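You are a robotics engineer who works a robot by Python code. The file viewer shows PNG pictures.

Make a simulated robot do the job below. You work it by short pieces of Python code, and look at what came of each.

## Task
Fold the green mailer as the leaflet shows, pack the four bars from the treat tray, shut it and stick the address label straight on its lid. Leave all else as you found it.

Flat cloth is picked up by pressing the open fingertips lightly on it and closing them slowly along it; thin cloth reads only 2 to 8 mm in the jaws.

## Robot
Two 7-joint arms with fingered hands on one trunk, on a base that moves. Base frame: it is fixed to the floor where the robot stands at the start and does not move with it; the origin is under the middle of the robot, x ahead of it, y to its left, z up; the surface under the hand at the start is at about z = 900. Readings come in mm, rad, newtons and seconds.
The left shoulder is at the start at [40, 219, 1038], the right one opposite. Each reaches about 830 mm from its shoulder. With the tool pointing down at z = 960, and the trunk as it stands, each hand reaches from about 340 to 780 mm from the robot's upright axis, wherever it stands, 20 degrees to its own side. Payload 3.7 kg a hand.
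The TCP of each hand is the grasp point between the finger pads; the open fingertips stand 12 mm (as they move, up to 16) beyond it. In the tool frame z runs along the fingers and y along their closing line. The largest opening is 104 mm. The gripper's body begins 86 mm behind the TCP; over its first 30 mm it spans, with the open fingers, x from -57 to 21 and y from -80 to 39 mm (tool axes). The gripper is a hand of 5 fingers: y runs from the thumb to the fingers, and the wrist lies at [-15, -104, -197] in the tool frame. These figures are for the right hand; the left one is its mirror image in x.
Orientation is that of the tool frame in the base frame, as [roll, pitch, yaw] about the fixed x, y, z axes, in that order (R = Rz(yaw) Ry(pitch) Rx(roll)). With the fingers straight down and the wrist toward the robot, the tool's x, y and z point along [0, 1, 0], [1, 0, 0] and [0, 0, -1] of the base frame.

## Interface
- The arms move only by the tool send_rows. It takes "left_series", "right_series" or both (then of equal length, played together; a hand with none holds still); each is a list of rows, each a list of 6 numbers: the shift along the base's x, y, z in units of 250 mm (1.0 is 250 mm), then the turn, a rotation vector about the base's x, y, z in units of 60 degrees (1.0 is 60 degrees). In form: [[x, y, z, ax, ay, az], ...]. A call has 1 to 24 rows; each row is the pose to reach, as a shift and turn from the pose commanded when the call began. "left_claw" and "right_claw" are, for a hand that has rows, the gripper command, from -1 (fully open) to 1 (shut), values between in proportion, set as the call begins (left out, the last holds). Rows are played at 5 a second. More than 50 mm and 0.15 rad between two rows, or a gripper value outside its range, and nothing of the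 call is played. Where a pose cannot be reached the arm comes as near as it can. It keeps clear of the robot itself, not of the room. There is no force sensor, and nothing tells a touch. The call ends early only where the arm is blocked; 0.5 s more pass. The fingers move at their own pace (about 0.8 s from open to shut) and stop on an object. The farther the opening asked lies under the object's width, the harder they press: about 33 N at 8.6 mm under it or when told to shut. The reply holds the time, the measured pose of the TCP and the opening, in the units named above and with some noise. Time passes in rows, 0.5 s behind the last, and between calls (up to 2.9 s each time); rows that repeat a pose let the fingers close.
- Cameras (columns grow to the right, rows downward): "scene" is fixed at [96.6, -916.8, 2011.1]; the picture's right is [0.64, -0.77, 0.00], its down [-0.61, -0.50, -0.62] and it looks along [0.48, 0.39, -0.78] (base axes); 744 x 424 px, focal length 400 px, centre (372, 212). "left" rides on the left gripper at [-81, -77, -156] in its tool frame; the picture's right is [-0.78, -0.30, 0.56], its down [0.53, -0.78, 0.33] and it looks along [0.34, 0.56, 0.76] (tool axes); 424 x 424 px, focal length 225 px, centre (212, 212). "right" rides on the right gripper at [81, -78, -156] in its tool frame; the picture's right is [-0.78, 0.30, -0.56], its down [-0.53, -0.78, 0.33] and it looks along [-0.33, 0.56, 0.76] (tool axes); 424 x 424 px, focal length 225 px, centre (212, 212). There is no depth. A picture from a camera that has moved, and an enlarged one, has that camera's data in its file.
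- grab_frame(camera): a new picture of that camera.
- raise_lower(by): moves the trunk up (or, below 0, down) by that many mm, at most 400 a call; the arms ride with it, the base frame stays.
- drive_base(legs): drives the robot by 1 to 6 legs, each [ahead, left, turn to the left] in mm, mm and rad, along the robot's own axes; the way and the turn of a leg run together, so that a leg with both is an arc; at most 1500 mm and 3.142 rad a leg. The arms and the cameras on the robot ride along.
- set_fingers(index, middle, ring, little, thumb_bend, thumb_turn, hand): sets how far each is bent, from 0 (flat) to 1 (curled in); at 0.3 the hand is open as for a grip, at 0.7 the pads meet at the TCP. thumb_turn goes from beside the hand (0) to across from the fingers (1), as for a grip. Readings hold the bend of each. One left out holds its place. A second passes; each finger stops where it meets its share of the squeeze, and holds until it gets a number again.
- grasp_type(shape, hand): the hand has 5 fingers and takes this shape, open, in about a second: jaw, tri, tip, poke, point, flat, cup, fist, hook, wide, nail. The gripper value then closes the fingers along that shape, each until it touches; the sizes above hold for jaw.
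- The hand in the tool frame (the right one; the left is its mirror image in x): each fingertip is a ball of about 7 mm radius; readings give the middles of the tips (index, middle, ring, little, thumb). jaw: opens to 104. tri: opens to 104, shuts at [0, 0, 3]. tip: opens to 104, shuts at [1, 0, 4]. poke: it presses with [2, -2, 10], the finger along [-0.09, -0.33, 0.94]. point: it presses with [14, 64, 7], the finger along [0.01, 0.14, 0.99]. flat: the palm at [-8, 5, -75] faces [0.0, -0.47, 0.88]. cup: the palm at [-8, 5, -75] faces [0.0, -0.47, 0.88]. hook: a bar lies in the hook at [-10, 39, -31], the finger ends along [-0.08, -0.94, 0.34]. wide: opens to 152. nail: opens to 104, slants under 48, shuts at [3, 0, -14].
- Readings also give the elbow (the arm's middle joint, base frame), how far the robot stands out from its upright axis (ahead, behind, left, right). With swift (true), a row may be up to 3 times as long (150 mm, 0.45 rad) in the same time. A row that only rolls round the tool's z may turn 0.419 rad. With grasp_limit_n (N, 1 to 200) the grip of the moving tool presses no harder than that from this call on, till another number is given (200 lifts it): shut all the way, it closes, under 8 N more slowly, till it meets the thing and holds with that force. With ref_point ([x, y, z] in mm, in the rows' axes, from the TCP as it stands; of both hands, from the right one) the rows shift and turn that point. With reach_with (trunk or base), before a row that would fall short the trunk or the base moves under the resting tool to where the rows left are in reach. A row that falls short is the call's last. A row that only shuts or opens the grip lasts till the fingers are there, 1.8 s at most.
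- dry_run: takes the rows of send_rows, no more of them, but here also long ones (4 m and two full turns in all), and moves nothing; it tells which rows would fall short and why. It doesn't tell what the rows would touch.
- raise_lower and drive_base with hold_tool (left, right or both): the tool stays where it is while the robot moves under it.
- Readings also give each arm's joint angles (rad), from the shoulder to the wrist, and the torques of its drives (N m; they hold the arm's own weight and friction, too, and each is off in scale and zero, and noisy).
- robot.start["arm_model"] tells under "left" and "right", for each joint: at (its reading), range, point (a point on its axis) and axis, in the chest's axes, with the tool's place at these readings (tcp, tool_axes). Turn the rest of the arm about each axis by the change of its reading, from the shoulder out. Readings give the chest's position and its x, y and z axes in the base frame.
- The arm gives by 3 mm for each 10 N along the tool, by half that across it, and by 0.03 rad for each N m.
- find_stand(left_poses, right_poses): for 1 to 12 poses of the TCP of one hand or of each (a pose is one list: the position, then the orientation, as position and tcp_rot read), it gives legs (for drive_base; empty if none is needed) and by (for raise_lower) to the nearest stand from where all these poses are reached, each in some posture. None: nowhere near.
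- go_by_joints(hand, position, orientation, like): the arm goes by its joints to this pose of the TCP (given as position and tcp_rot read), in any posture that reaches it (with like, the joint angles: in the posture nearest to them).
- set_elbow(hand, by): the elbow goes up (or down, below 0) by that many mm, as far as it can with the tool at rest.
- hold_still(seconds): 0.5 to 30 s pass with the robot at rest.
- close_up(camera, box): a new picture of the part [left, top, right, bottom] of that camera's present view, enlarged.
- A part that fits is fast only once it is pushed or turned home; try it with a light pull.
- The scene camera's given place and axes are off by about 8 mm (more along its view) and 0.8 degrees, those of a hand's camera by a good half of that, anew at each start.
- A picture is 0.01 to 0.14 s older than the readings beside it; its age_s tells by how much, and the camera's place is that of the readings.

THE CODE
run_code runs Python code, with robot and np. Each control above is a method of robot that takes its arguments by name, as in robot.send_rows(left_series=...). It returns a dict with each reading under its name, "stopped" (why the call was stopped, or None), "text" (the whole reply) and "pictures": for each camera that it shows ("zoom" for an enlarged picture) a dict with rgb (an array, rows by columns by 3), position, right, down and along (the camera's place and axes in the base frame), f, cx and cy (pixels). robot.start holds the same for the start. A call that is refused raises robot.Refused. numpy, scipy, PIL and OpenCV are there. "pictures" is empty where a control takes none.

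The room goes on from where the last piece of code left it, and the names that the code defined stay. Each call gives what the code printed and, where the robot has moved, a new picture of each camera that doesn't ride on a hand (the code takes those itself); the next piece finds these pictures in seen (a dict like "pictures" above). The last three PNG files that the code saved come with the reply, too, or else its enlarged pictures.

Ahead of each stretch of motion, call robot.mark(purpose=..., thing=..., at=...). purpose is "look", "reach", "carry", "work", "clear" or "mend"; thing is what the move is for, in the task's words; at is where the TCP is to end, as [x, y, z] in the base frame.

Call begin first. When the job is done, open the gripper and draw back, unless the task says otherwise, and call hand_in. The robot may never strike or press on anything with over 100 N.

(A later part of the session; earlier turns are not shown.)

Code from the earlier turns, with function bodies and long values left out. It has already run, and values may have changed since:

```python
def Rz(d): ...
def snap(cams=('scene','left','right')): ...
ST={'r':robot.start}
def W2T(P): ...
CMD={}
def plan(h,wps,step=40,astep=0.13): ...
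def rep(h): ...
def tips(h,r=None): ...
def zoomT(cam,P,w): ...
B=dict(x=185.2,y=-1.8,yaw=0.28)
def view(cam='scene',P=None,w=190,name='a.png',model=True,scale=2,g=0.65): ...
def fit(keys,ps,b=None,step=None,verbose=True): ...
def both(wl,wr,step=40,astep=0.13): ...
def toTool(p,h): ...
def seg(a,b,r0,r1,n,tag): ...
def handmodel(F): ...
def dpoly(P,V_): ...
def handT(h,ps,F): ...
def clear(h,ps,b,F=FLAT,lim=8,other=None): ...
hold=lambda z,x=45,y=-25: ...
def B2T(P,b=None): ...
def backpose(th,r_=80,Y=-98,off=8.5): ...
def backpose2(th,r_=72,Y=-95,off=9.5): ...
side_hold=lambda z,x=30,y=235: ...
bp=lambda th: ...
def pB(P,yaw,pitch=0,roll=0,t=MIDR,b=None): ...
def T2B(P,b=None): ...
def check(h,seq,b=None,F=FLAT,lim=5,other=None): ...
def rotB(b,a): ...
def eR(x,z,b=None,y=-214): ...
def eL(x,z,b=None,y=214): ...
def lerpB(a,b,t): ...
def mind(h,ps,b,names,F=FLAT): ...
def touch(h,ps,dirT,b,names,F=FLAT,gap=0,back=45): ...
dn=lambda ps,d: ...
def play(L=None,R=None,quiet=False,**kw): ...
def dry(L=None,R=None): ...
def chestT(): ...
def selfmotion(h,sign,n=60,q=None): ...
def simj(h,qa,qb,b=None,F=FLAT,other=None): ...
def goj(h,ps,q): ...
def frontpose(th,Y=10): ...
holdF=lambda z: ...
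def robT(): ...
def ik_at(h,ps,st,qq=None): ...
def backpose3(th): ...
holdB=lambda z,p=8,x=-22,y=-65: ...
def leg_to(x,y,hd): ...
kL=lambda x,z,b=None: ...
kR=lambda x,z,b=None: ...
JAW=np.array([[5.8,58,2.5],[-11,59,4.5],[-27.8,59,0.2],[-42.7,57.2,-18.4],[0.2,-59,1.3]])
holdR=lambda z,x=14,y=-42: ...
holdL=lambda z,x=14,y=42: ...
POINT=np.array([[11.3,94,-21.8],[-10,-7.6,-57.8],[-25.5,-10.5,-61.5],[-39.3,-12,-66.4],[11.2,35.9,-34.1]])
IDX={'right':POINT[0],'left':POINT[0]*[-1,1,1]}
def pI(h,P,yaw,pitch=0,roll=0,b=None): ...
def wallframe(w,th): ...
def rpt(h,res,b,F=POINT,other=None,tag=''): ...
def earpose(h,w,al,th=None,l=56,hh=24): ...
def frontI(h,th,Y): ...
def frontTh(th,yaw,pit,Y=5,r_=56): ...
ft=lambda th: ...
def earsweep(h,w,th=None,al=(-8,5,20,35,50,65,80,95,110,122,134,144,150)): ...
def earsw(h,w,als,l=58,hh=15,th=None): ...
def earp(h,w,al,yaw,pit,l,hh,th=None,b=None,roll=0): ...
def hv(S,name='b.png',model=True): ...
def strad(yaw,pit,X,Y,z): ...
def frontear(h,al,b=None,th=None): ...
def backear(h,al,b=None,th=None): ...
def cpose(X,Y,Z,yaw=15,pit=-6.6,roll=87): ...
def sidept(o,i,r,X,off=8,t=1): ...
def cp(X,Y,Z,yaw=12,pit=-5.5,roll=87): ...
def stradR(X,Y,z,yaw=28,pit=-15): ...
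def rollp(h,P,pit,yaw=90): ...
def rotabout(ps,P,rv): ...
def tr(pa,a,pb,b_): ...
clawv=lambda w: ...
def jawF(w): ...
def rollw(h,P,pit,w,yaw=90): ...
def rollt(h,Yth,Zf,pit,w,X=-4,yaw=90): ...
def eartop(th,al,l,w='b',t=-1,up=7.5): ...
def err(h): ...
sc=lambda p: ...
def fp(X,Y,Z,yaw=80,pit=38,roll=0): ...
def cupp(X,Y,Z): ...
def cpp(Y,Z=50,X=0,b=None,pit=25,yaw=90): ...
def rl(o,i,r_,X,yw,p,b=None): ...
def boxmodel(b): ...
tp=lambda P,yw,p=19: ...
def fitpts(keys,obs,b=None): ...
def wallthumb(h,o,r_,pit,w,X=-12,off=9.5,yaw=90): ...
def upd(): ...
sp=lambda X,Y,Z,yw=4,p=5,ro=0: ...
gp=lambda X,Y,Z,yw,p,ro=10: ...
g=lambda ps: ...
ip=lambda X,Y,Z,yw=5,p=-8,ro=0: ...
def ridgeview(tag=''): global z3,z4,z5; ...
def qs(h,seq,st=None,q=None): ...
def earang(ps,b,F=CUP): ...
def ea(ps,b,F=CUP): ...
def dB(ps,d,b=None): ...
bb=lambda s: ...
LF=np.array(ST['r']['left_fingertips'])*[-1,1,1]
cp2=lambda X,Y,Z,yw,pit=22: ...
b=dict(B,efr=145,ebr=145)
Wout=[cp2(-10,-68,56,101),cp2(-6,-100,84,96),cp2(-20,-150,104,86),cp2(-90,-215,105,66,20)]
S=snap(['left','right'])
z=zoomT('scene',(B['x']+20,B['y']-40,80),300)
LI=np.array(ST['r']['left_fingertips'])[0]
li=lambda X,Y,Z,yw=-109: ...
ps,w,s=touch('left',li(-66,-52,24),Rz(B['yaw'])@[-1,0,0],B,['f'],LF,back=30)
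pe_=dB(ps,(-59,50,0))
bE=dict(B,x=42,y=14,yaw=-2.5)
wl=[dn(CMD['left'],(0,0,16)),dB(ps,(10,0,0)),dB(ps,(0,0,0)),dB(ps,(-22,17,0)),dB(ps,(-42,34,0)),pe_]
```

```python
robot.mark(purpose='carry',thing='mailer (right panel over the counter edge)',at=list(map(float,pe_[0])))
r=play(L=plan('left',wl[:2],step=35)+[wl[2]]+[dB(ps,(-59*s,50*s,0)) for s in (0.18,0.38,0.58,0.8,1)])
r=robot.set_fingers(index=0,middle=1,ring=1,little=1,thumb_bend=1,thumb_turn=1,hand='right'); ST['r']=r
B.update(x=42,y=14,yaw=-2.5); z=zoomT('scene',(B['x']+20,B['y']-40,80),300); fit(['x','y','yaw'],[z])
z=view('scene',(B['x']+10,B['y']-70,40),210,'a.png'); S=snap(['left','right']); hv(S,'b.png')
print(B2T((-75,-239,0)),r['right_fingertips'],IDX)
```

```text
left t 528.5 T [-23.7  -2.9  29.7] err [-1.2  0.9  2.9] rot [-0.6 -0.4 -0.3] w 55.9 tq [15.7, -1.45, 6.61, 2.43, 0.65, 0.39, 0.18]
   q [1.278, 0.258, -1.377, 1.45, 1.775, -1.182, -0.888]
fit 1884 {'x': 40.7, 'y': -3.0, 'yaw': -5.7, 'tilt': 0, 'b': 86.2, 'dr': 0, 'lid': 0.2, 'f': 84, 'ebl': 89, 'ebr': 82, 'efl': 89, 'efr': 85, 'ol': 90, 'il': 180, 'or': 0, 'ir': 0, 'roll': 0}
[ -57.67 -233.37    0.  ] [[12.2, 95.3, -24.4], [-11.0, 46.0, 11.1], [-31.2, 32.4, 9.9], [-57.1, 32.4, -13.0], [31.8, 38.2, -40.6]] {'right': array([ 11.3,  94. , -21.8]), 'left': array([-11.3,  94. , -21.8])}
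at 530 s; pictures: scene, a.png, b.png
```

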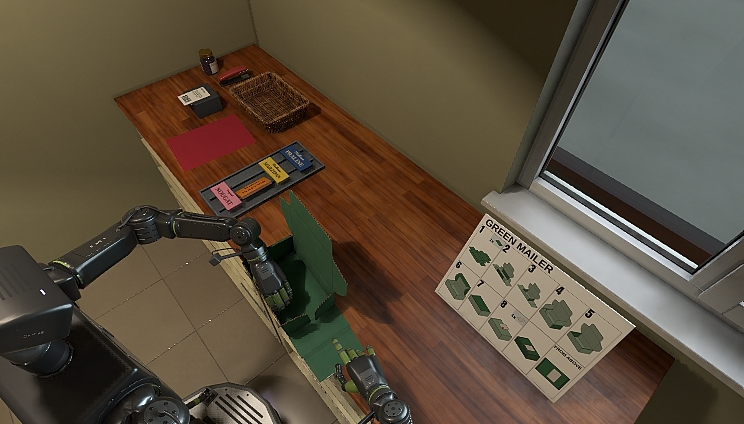

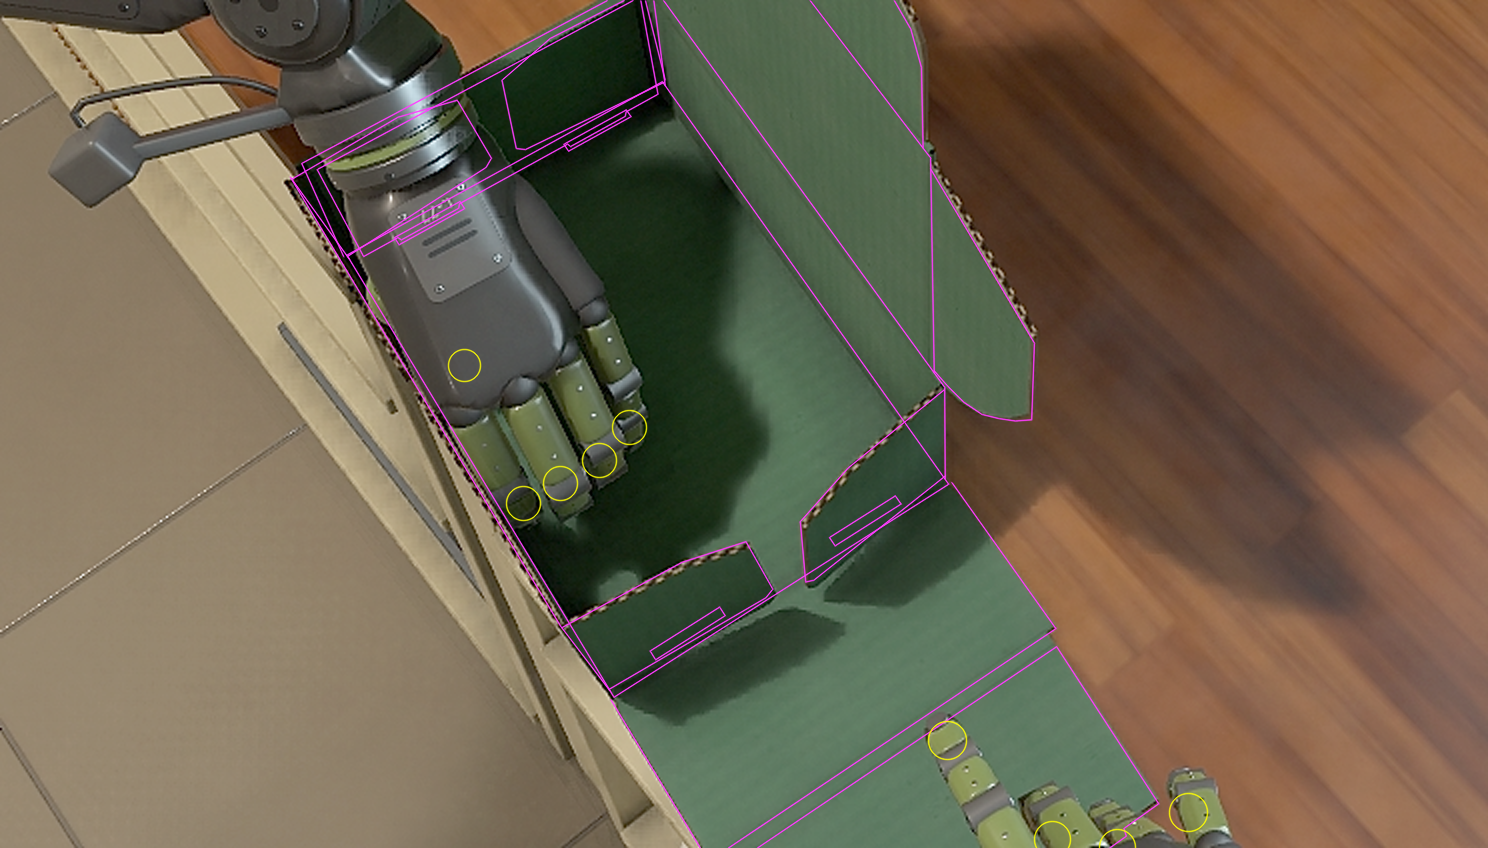

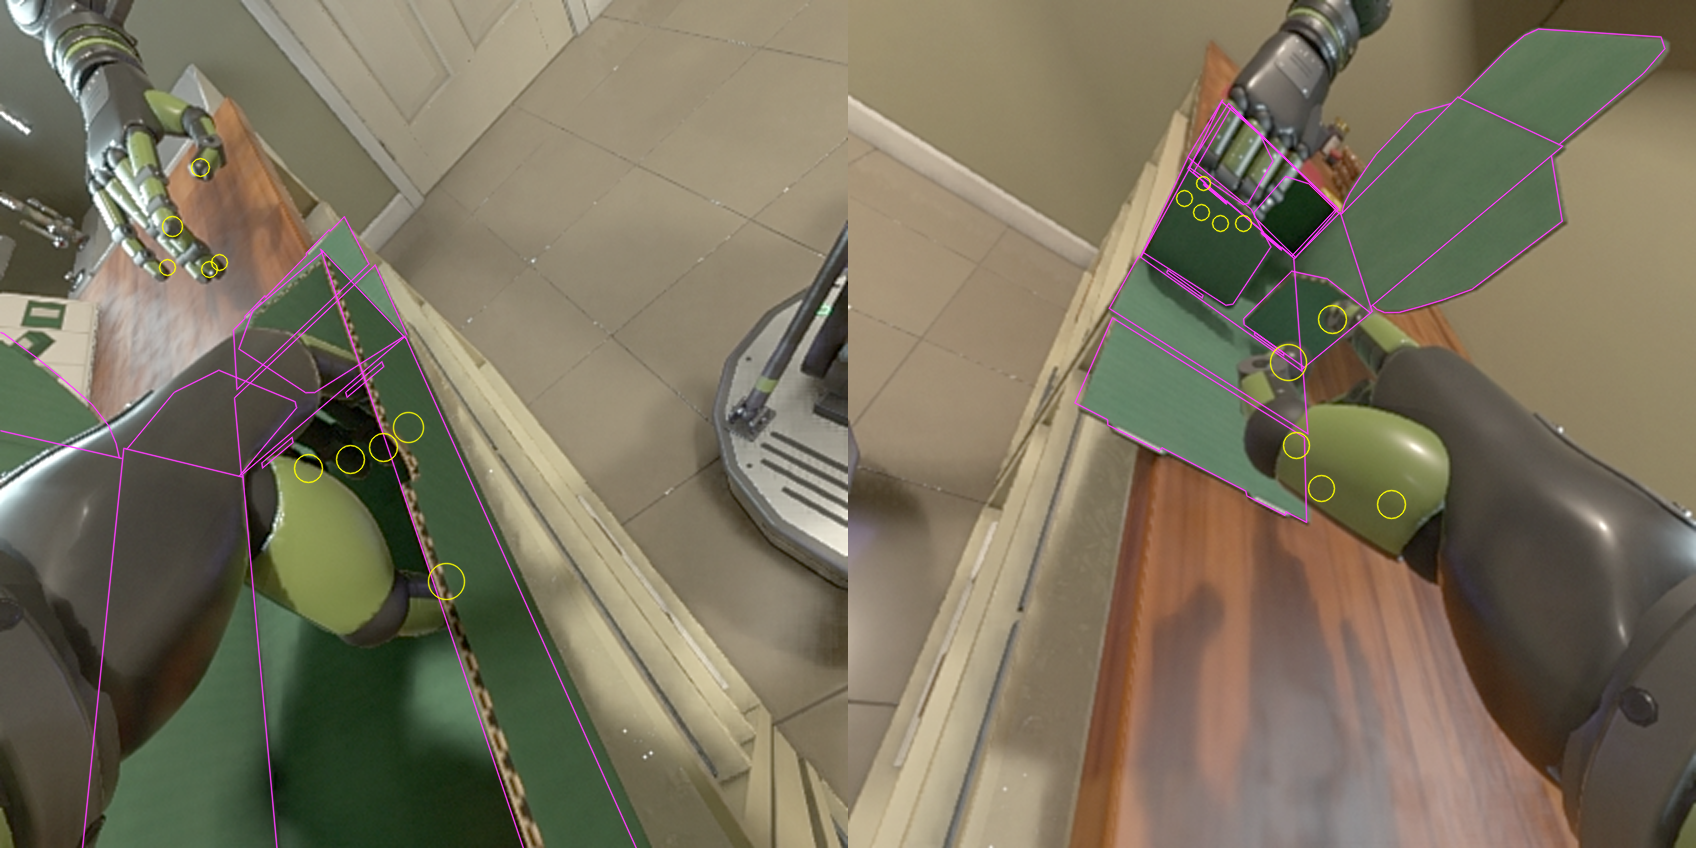

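```python
print(POINT)
HL=holdL(7,10,28); oth=(holdL(16,10,28),LF)
x0=-61
P_in=[tp((-50,-268,92),66,20),tp((-92,-278,52),54),tp((-96,-268,-2),52),tp((-70,-252,-19),50),tp((-42,-236,-20),50)]
print(T2B(tips('right')[0]),B2T(sidept(0,0,31,x0,t=-1)))
lift=[(3,2,31,x0,56,19),(10,7,31,x0+1,56,19),(20,12,32,x0+5,57,20),(32,16,34,-48,61,21),(45,26,38,-34,67,22),(58,31,42,-26,74,22),(70,35,46,-18,81,23),(86,28,52,-9,86,25)]
for ps in P_in: print(clear('right',ps,B,POINT,14))
for a in lift: print(a,clear('right',rl(*a),dict(B,**{'or':a[0],'ir':a[1]}),POINT,8,other=oth))
for P in ((118,104),(103,111),(88,114),(74,108),(65,99),(60,89)): print(P,clear('right',rollp('right',(-4,-P[0],P[1]),22),dict(B,**{'or':90,'ir':60}),JAW,-20,other=oth))
for a in ((82,19.5,61),(72,18,61),(60,16,61),(45,11,48),(33,5,33)): print(a,clear('right',rollt('right',129,*a),dict(B,**{'or':90,'ir':60}),jawF(a[2]),-20,other=oth))
dry(R=plan('right',P_in+[rl(*a) for a in lift]))
```

```text
[[ 11.3  94.  -21.8]
 [-10.   -7.6 -57.8]
 [-25.5 -10.5 -61.5]
 [-39.3 -12.  -66.4]
 [ 11.2  35.9 -34.1]]
[   5.14 -248.58   98.1 ] [ -43.74 -234.76   -7.  ]
{}
{}
{}
{}
{'ir': ('index', -3.2)}
(3, 2, 31, -61, 56, 19) {'ir': ('index', -8.5)}
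(10, 7, 31, -60, 56, 19) {'ir': ('index', -6.7)}
(20, 12, 32, -56, 57, 20) {'ir': ('index', 0.2)}
(32, 16, 34, -48, 61, 21) {'ir': ('index', 0.7)}
(45, 26, 38, -34, 67, 22) {'ir': ('index', 0.5)}
(58, 31, 42, -26, 74, 22) {'ir': ('index', 0.2)}
(70, 35, 46, -18, 81, 23) {'ir': ('index', -0.0)}
(86, 28, 52, -9, 86, 25) {'ir': ('index', -0.1)}
(118, 104) {}
(103, 111) {}
(88, 114) {}
(74, 108) {}
(65, 99) {}
(60, 89) {}
(82, 19.5, 61) {}
(72, 18, 61) {'other': ('ring', 'middle', 23.3)}
(60, 16, 61) {'other': ('ring', 'middle', 18.4)}
(45, 11, 48) {}
(33, 5, 33) {}
every row is in reach
at 530 s; pictures: scene
```

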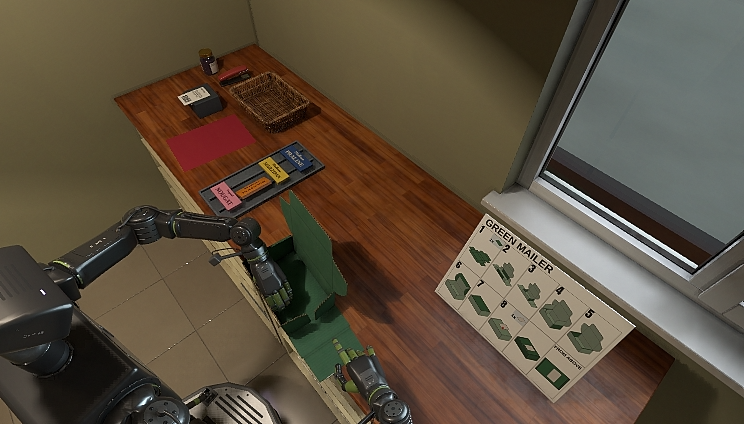

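```python
wl=[holdL(28,-20,12),holdL(24,10,28),holdL(7,10,28)]
wr=[P_in[0],tp((-92,-278,66),56),tp((-98,-272,30),53)]
robot.mark(purpose='reach',thing='right side panel of the mailer (left hand holds the base)',at=list(map(float,P_in[-1][0])))
r=play(**both(wl,wr,step=30))
print(r['right_fingertips']); print(T2B(tips('left')).round(1))
z=view('scene',(B['x']-20,B['y']-130,40),210,'a.png'); S=snap(['left','right']); hv(S,'b.png')
```

```text
left t 532.8 T [52.3 24.3 15.3] err [-1.1  0.4  8.3] rot [-0.2 -0.4 -0.3] w 56.4 tq [12.04, -0.64, 2.18, 0.93, 0.07, 0.13, -0.08]
   q [1.279, 0.131, -1.335, 1.03, 1.812, -1.246, -1.119]
right t 532.8 T [-138.8 -343.   -21.4] err [-0.6  1.1 -0.2] rot [ 0.  -0.4  0.2] w 45.5 tq [-1.24, 0.13, 5.4, 1.59, 0.45, -0.16, -0.01]
   q [1.496, 2.175, -2.196, 2.136, 2.59, -0.511, -1.754]
[[12.2, 95.3, -24.4], [-8.8, -15.4, -47.8], [-22.8, -25.2, -32.3], [-38.1, -13.1, -64.9], [11.1, 36.9, -32.7]]
[[ 3.6 -6.9 12.6]
 [20.2 -6.1 11.9]
 [37.4 -7.5 16.4]
 [53.1 -7.2 29.2]
 [ 7.4 64.4 11.9]]
at 533 s; pictures: scene, a.png, b.png
```

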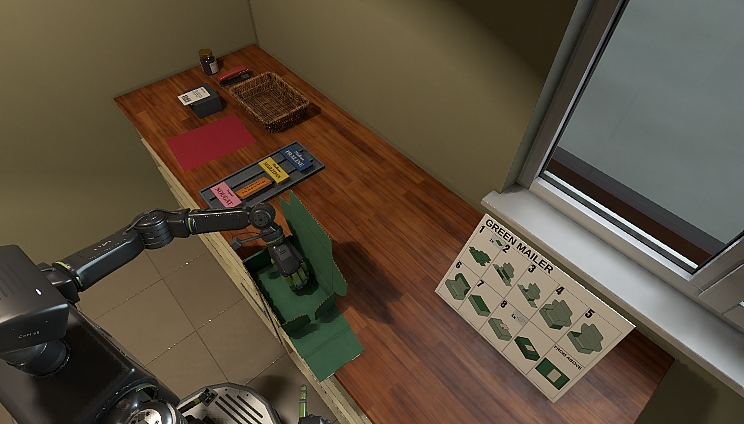

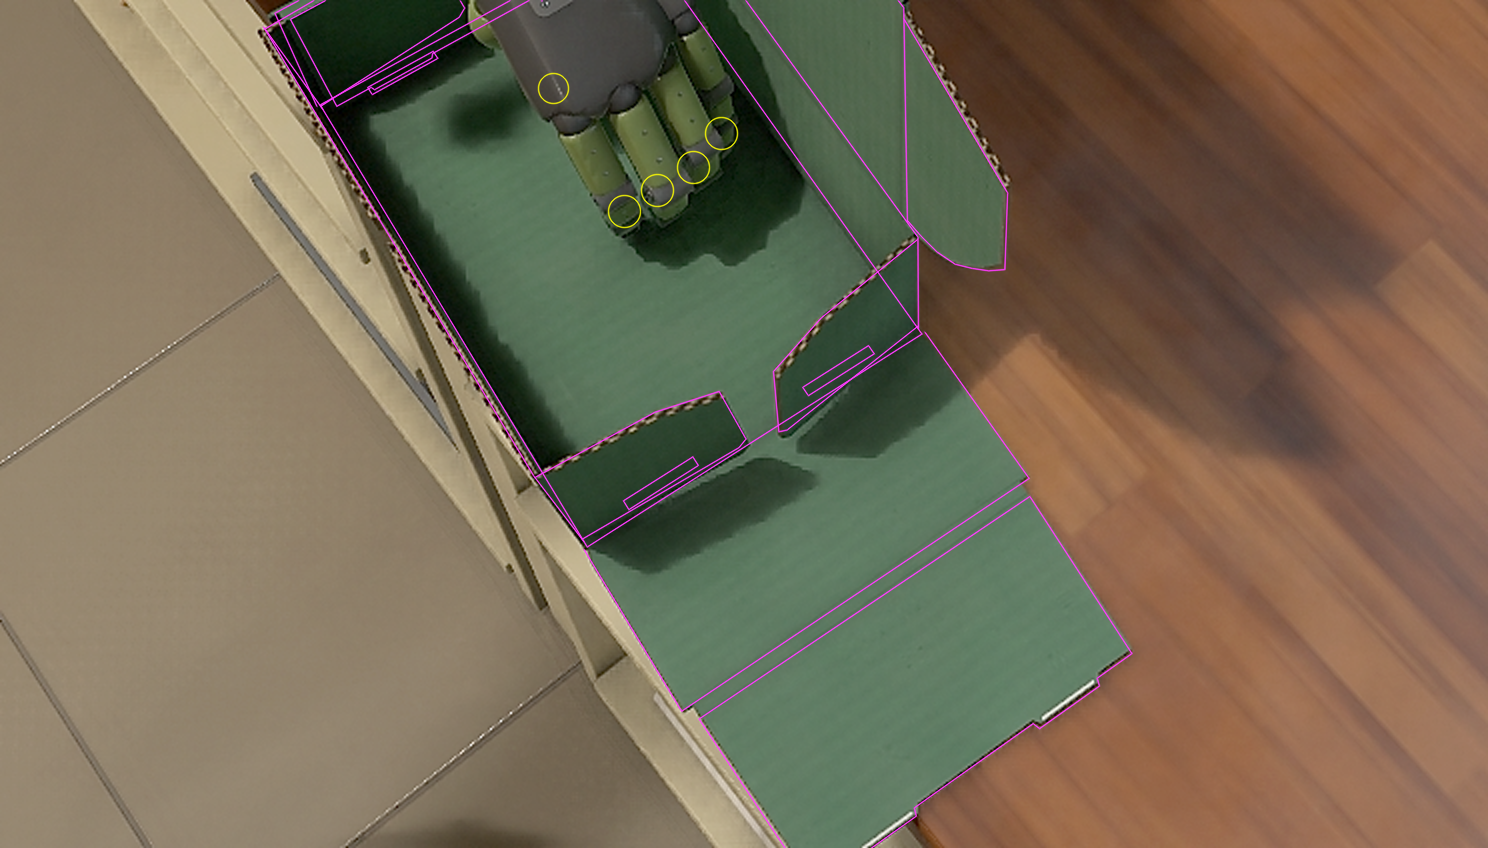

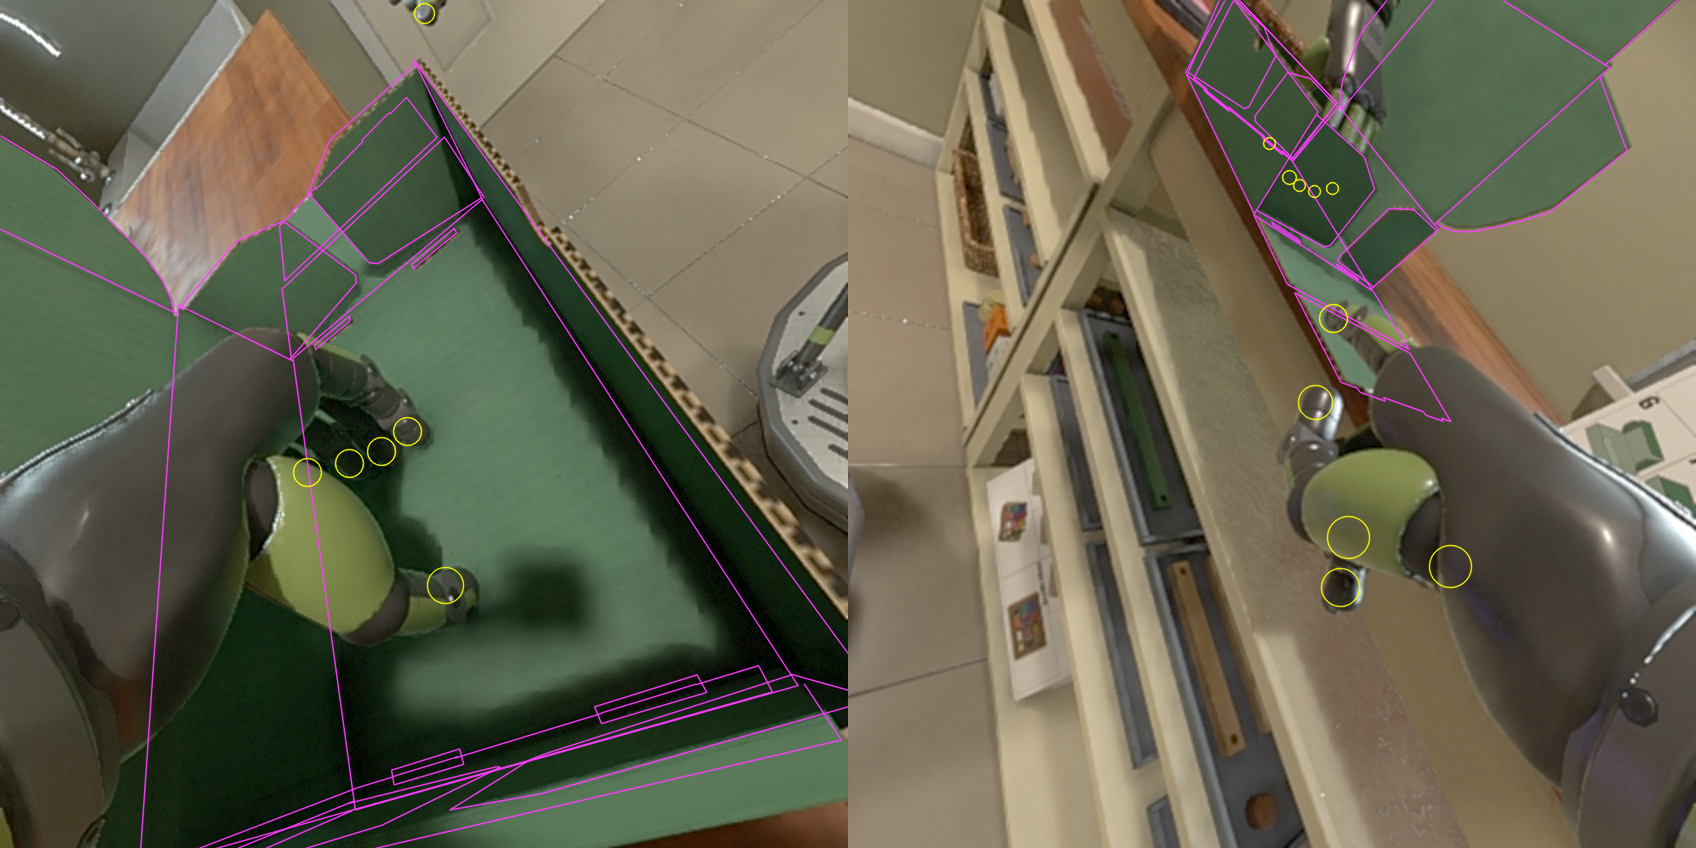

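```python
IDX['right']=np.array([12.2,95.3,-24.4])
P_in=[tp((-94,-266,-4),52),tp((-72,-252,-20),51),tp((-44,-236,-20),52)]
robot.mark(purpose='work',thing='right side wall of the mailer',at=list(map(float,rl(*lift[-1])[0])))
R=plan('right',P_in+[rl(*a) for a in lift[:4]],step=25)
r=play(L=[holdL(5,10,28)],R=R)
B.update({'or':32,'ir':16})
z=view('scene',(B['x']-20,B['y']-110,40),210,'a.png'); S=snap(['left','right']); hv(S,'b.png')
```

```text
left t 536.3 T [52.3 24.7 15.2] err [-1.2  0.8 10.2] rot [ 0.1 -0.8 -0.1] w 56.4 tq [10.42, -0.74, 2.14, 0.68, -0.07, 0.37, -0.12]
   q [1.286, 0.136, -1.335, 1.044, 1.808, -1.246, -1.108]
right t 536.3 T [ -66.8 -292.4    8.8] err [-2.   0.9 -1. ] rot [-0.4 -0.2 -0. ] w 46.8 tq [2.1, 0.73, 6.1, 2.32, 0.41, 0.18, 0.02]
   q [1.506, 1.941, -2.056, 2.155, 2.471, -0.391, -1.429]
at 536 s; pictures: scene, a.png, b.png
```

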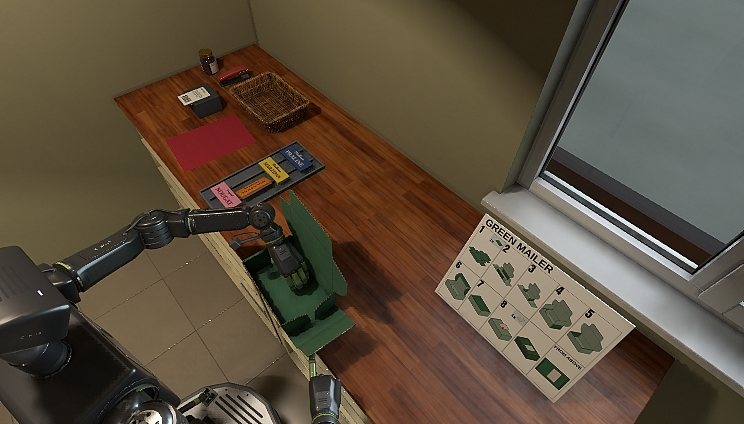

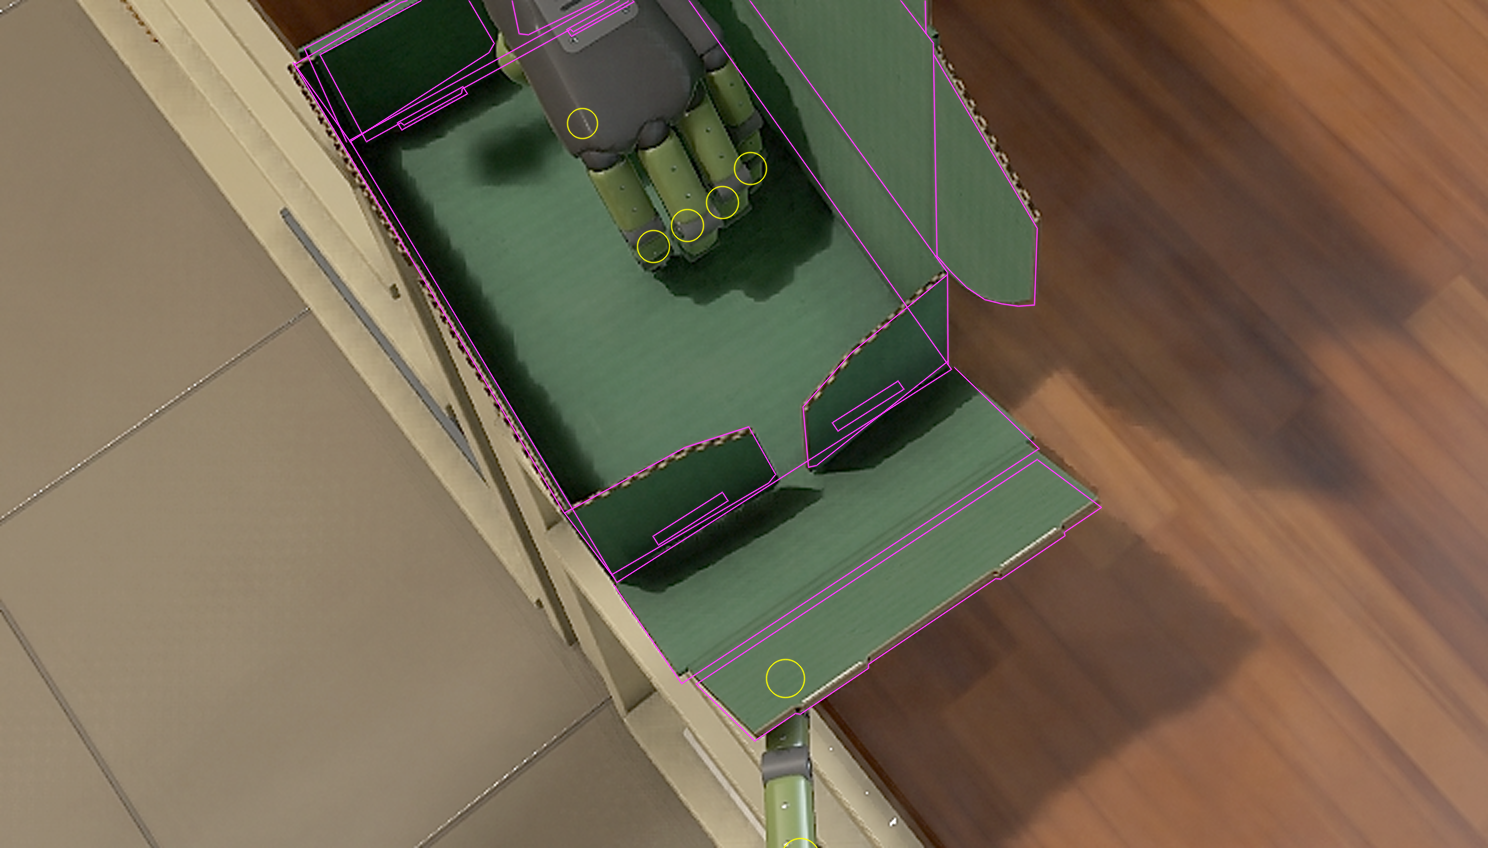

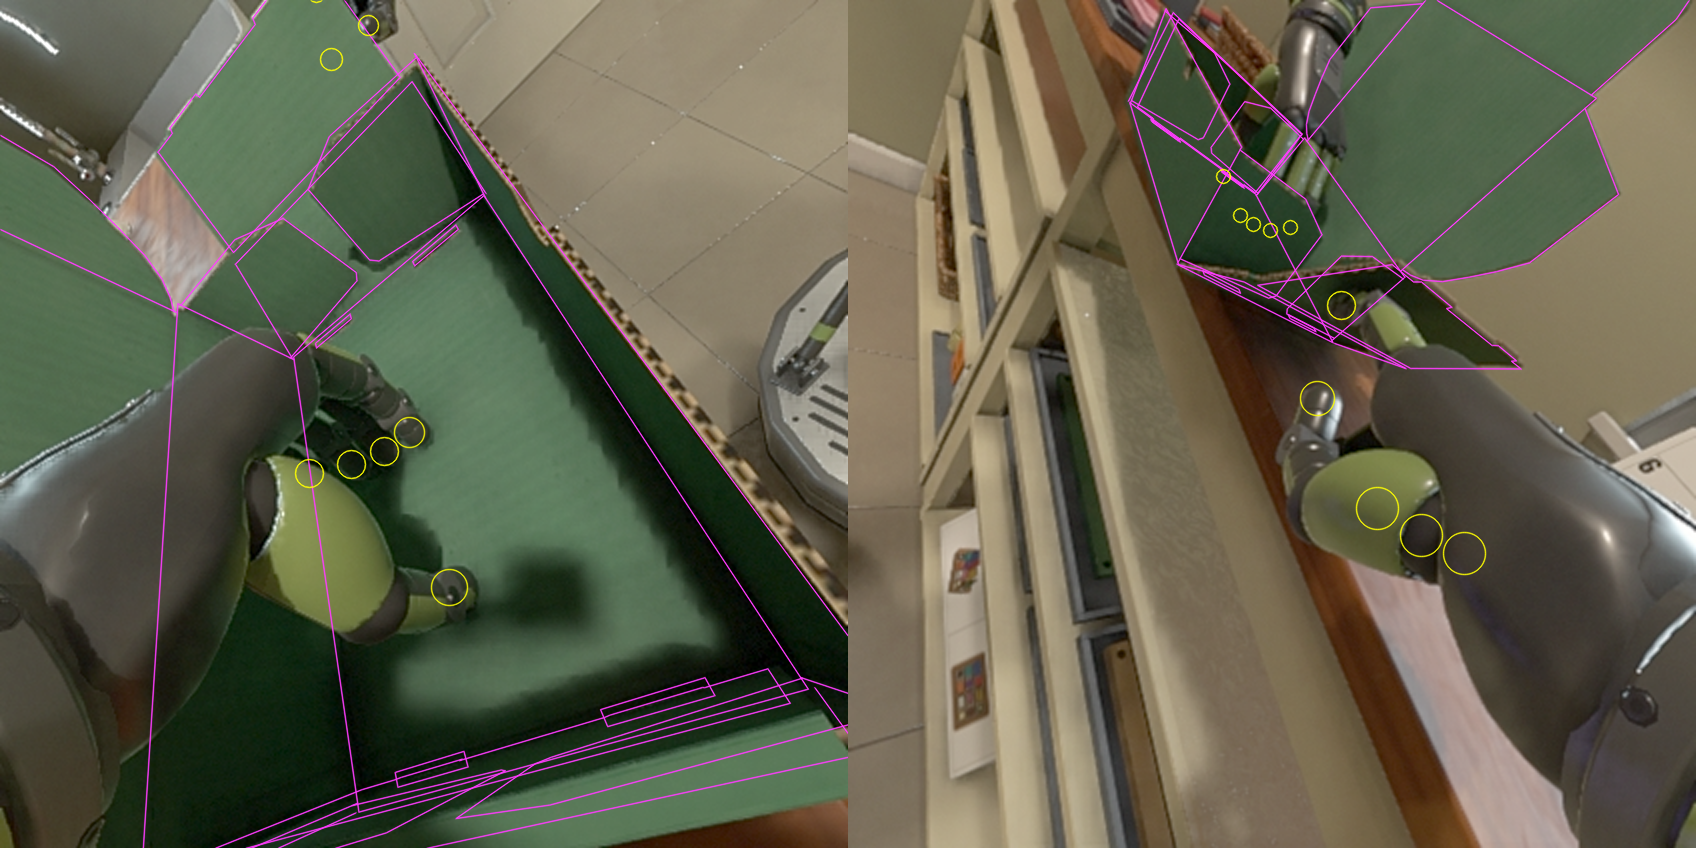

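```python
r=play(R=plan('right',[rl(*a) for a in lift[4:]],step=25))
B.update({'or':86,'ir':28})
z=view('scene',(B['x']-20,B['y']-110,60),210,'a.png'); S=snap(['left','right']); hv(S,'b.png')
import linecache,re
ks=sorted([k for k in linecache.cache if re.fullmatch(r'.*code\d+.*',k)],key=lambda k:int(re.findall(r'\d+',k)[-1]))
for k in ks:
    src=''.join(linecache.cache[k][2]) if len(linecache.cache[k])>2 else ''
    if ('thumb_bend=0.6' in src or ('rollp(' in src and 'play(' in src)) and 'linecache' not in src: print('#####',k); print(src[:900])
```

```text
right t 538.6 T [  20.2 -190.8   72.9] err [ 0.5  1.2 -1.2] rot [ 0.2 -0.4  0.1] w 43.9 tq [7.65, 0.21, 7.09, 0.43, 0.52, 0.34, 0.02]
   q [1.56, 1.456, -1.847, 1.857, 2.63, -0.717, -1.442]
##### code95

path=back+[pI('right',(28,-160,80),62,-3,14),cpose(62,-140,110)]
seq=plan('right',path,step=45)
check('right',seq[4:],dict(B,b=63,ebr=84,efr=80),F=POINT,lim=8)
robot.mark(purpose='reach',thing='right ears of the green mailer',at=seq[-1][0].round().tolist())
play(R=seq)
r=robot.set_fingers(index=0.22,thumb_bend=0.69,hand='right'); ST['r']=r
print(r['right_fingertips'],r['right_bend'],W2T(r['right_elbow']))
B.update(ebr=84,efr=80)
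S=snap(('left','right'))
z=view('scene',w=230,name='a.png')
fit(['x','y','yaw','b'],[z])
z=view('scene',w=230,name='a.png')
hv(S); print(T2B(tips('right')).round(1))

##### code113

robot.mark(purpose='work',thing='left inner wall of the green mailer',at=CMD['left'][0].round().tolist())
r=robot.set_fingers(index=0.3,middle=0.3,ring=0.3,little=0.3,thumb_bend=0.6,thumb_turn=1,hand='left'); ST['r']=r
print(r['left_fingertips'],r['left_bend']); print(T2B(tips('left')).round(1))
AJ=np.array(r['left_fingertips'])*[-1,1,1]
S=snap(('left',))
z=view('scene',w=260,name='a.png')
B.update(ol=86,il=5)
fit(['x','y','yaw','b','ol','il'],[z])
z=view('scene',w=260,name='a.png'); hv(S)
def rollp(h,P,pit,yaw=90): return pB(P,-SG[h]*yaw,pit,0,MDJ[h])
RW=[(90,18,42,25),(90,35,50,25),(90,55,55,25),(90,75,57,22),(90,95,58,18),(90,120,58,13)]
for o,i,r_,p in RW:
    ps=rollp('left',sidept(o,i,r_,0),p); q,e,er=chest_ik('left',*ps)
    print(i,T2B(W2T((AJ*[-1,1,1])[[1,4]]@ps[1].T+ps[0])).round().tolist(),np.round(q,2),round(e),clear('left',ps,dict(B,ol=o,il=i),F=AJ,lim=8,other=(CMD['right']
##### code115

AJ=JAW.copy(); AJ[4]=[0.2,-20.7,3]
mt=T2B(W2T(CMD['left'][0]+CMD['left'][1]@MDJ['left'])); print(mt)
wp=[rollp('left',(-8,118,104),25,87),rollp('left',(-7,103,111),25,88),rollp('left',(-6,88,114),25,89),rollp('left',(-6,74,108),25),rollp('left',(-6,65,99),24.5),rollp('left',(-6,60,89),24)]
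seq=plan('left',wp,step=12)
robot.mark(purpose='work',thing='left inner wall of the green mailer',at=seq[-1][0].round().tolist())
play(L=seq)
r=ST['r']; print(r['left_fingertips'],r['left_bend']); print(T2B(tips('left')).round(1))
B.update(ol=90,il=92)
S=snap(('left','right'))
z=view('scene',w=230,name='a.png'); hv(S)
at 539 s; pictures: scene, a.png, b.png
```

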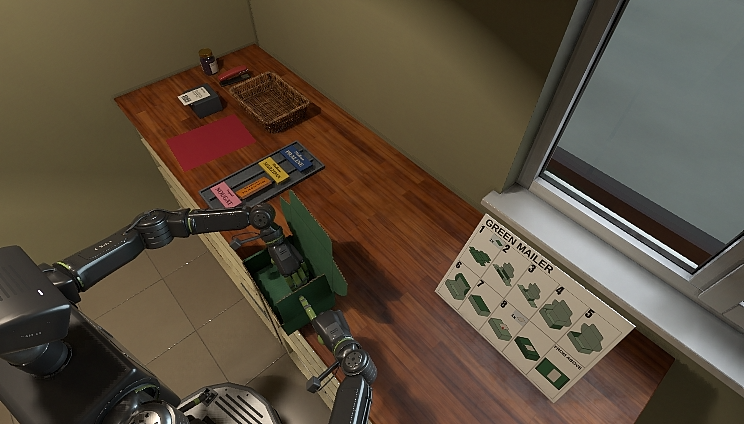

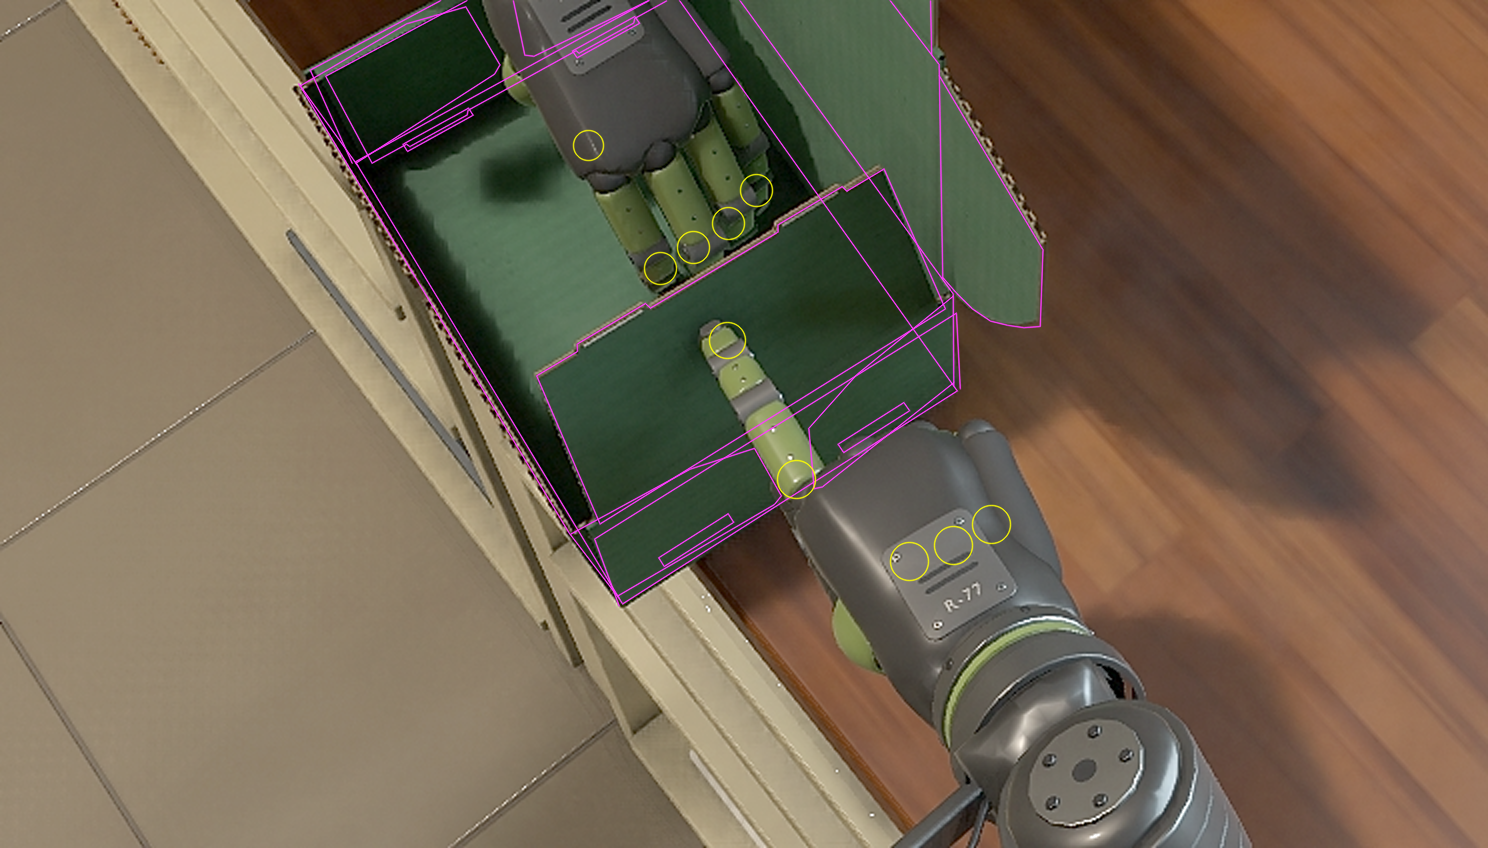

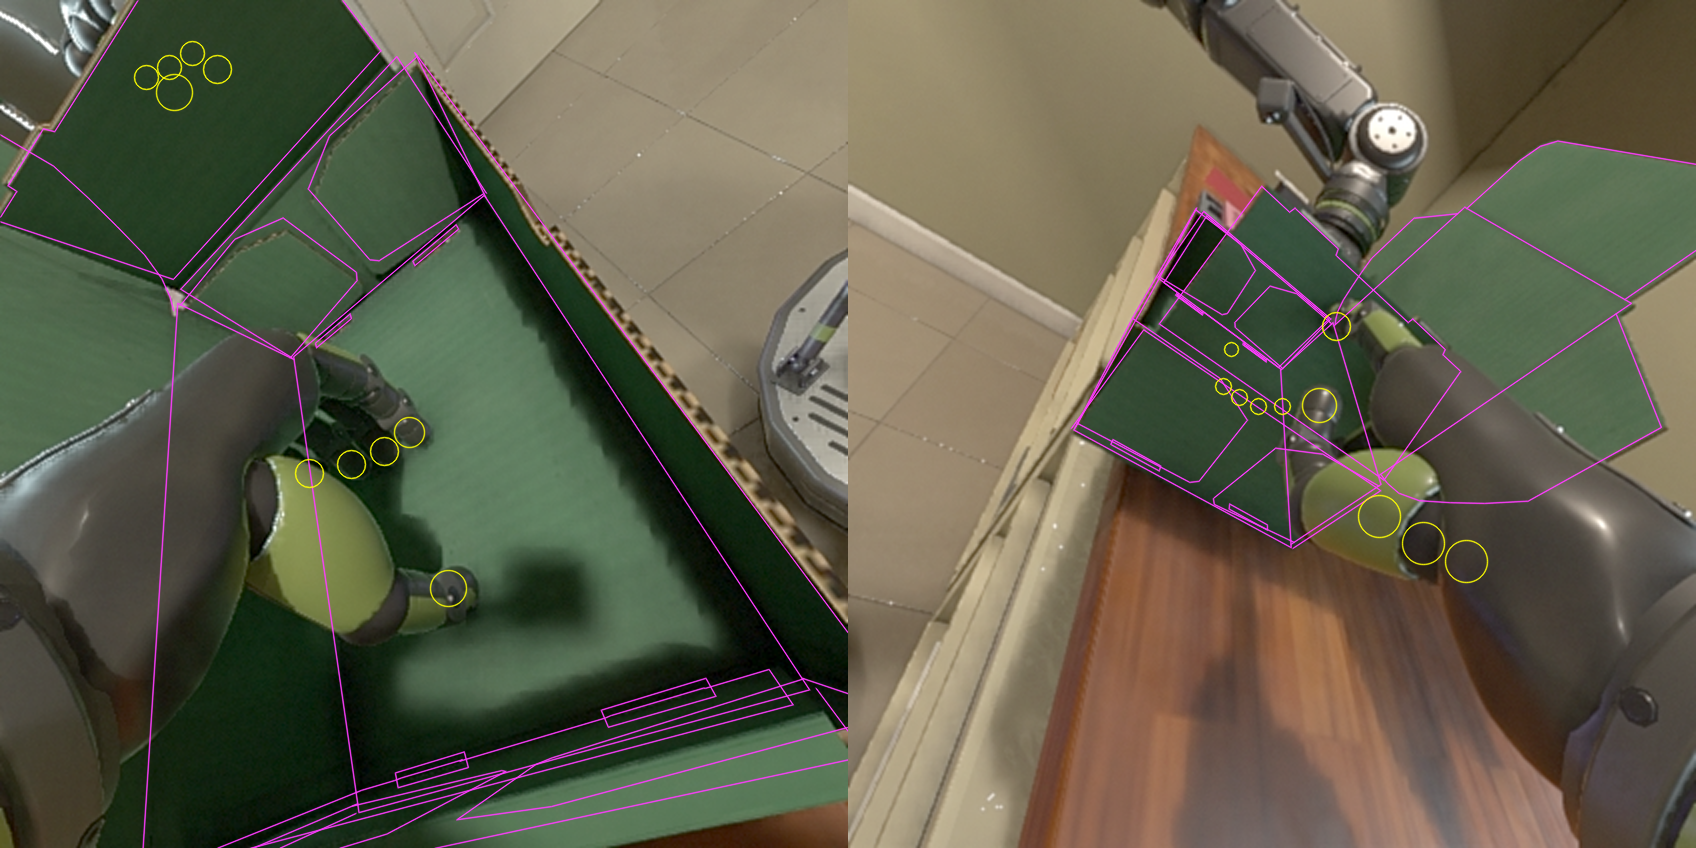

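```python
robot.mark(purpose='work',thing='right inner wall of the mailer',at=list(map(float,rollt('right',132,33,0,19)[0])))
wp=[rollw('right',(-2,-116,106),25,60,87),rollw('right',(-3,-102,113),25,60,88),rollw('right',(-4,-88,114),25,60,89),rollw('right',(-4,-75,108),25,60),rollw('right',(-4,-66,99),24,60),rollt('right',132,88,22.5,60)]
for ps in wp: print(T2B(W2T(jawF(60)[[1,4]]@ps[1].T+ps[0])).round(1).tolist())
r=robot.grasp_type(shape='jaw',hand='right'); ST['r']=r; print(r['right_fingertips'],T2B(tips('right')).round(1))
seq=plan('right',wp,step=14)
if dry(R=seq): r=play(R=seq,right_claw=clawv(60),grasp_limit_n=200)
B.update({'or':90,'ir':92}); print(T2B(tips('right')).round(1)); rep('left')
z=view('scene',(B['x'],B['y']-90,60),170,'a.png'); S=snap(['left','right']); hv(S,'b.png')
```

```text
[[-2.0, -116.0, 106.0], [-16.7, -184.4, 77.9]]
[[-3.0, -102.0, 113.0], [-16.5, -170.6, 84.9]]
[[-4.0, -88.0, 114.0], [-16.3, -156.8, 85.9]]
[[-4.0, -75.0, 108.0], [-15.1, -144.0, 79.9]]
[[-4.0, -66.0, 99.0], [-15.1, -135.5, 72.1]]
[[-4.0, -61.8, 88.0], [-15.1, -132.0, 63.0]]
[[4.0, 56.2, 2.8], [-11.2, 55.4, 4.5], [-27.5, 51.5, 1.5], [-44.0, 46.0, -14.1], [0.6, -54.5, 2.9]] [[  -2.  -136.7   93.8]
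 [  13.1 -137.8   92. ]
 [  29.  -143.7   93.1]
 [  44.6 -156.4  105. ]
 [  -5.3 -236.8   46.5]]
every row is in reach
right t 542.8 T [ 15.2 -99.   80.1] err [-0.8  0.9 -0.9] rot [ 0.5 -0.3  0.2] w 59.5 tq [10.49, -0.01, 6.19, 0.33, 0.26, 0.45, 0.07]
   q [1.63, 1.236, -1.887, 1.923, 2.468, -0.56, -1.183]
[[ -21.9  -62.5   90.6]
 [  -5.5  -61.1   91.4]
 [  11.1  -63.    95.3]
 [  26.2  -69.5  103.7]
 [ -15.8 -131.6   61.4]]
left t 542.8 T [51.6 23.7 14.5] err [-1.8 -0.2  9.5] rot [ 0.1 -0.6 -0.1] w 55.6 tq [11.06, -0.9, 2.37, 0.78, -0.15, 0.62, -0.21]
at 543 s; pictures: scene, a.png, b.png
```

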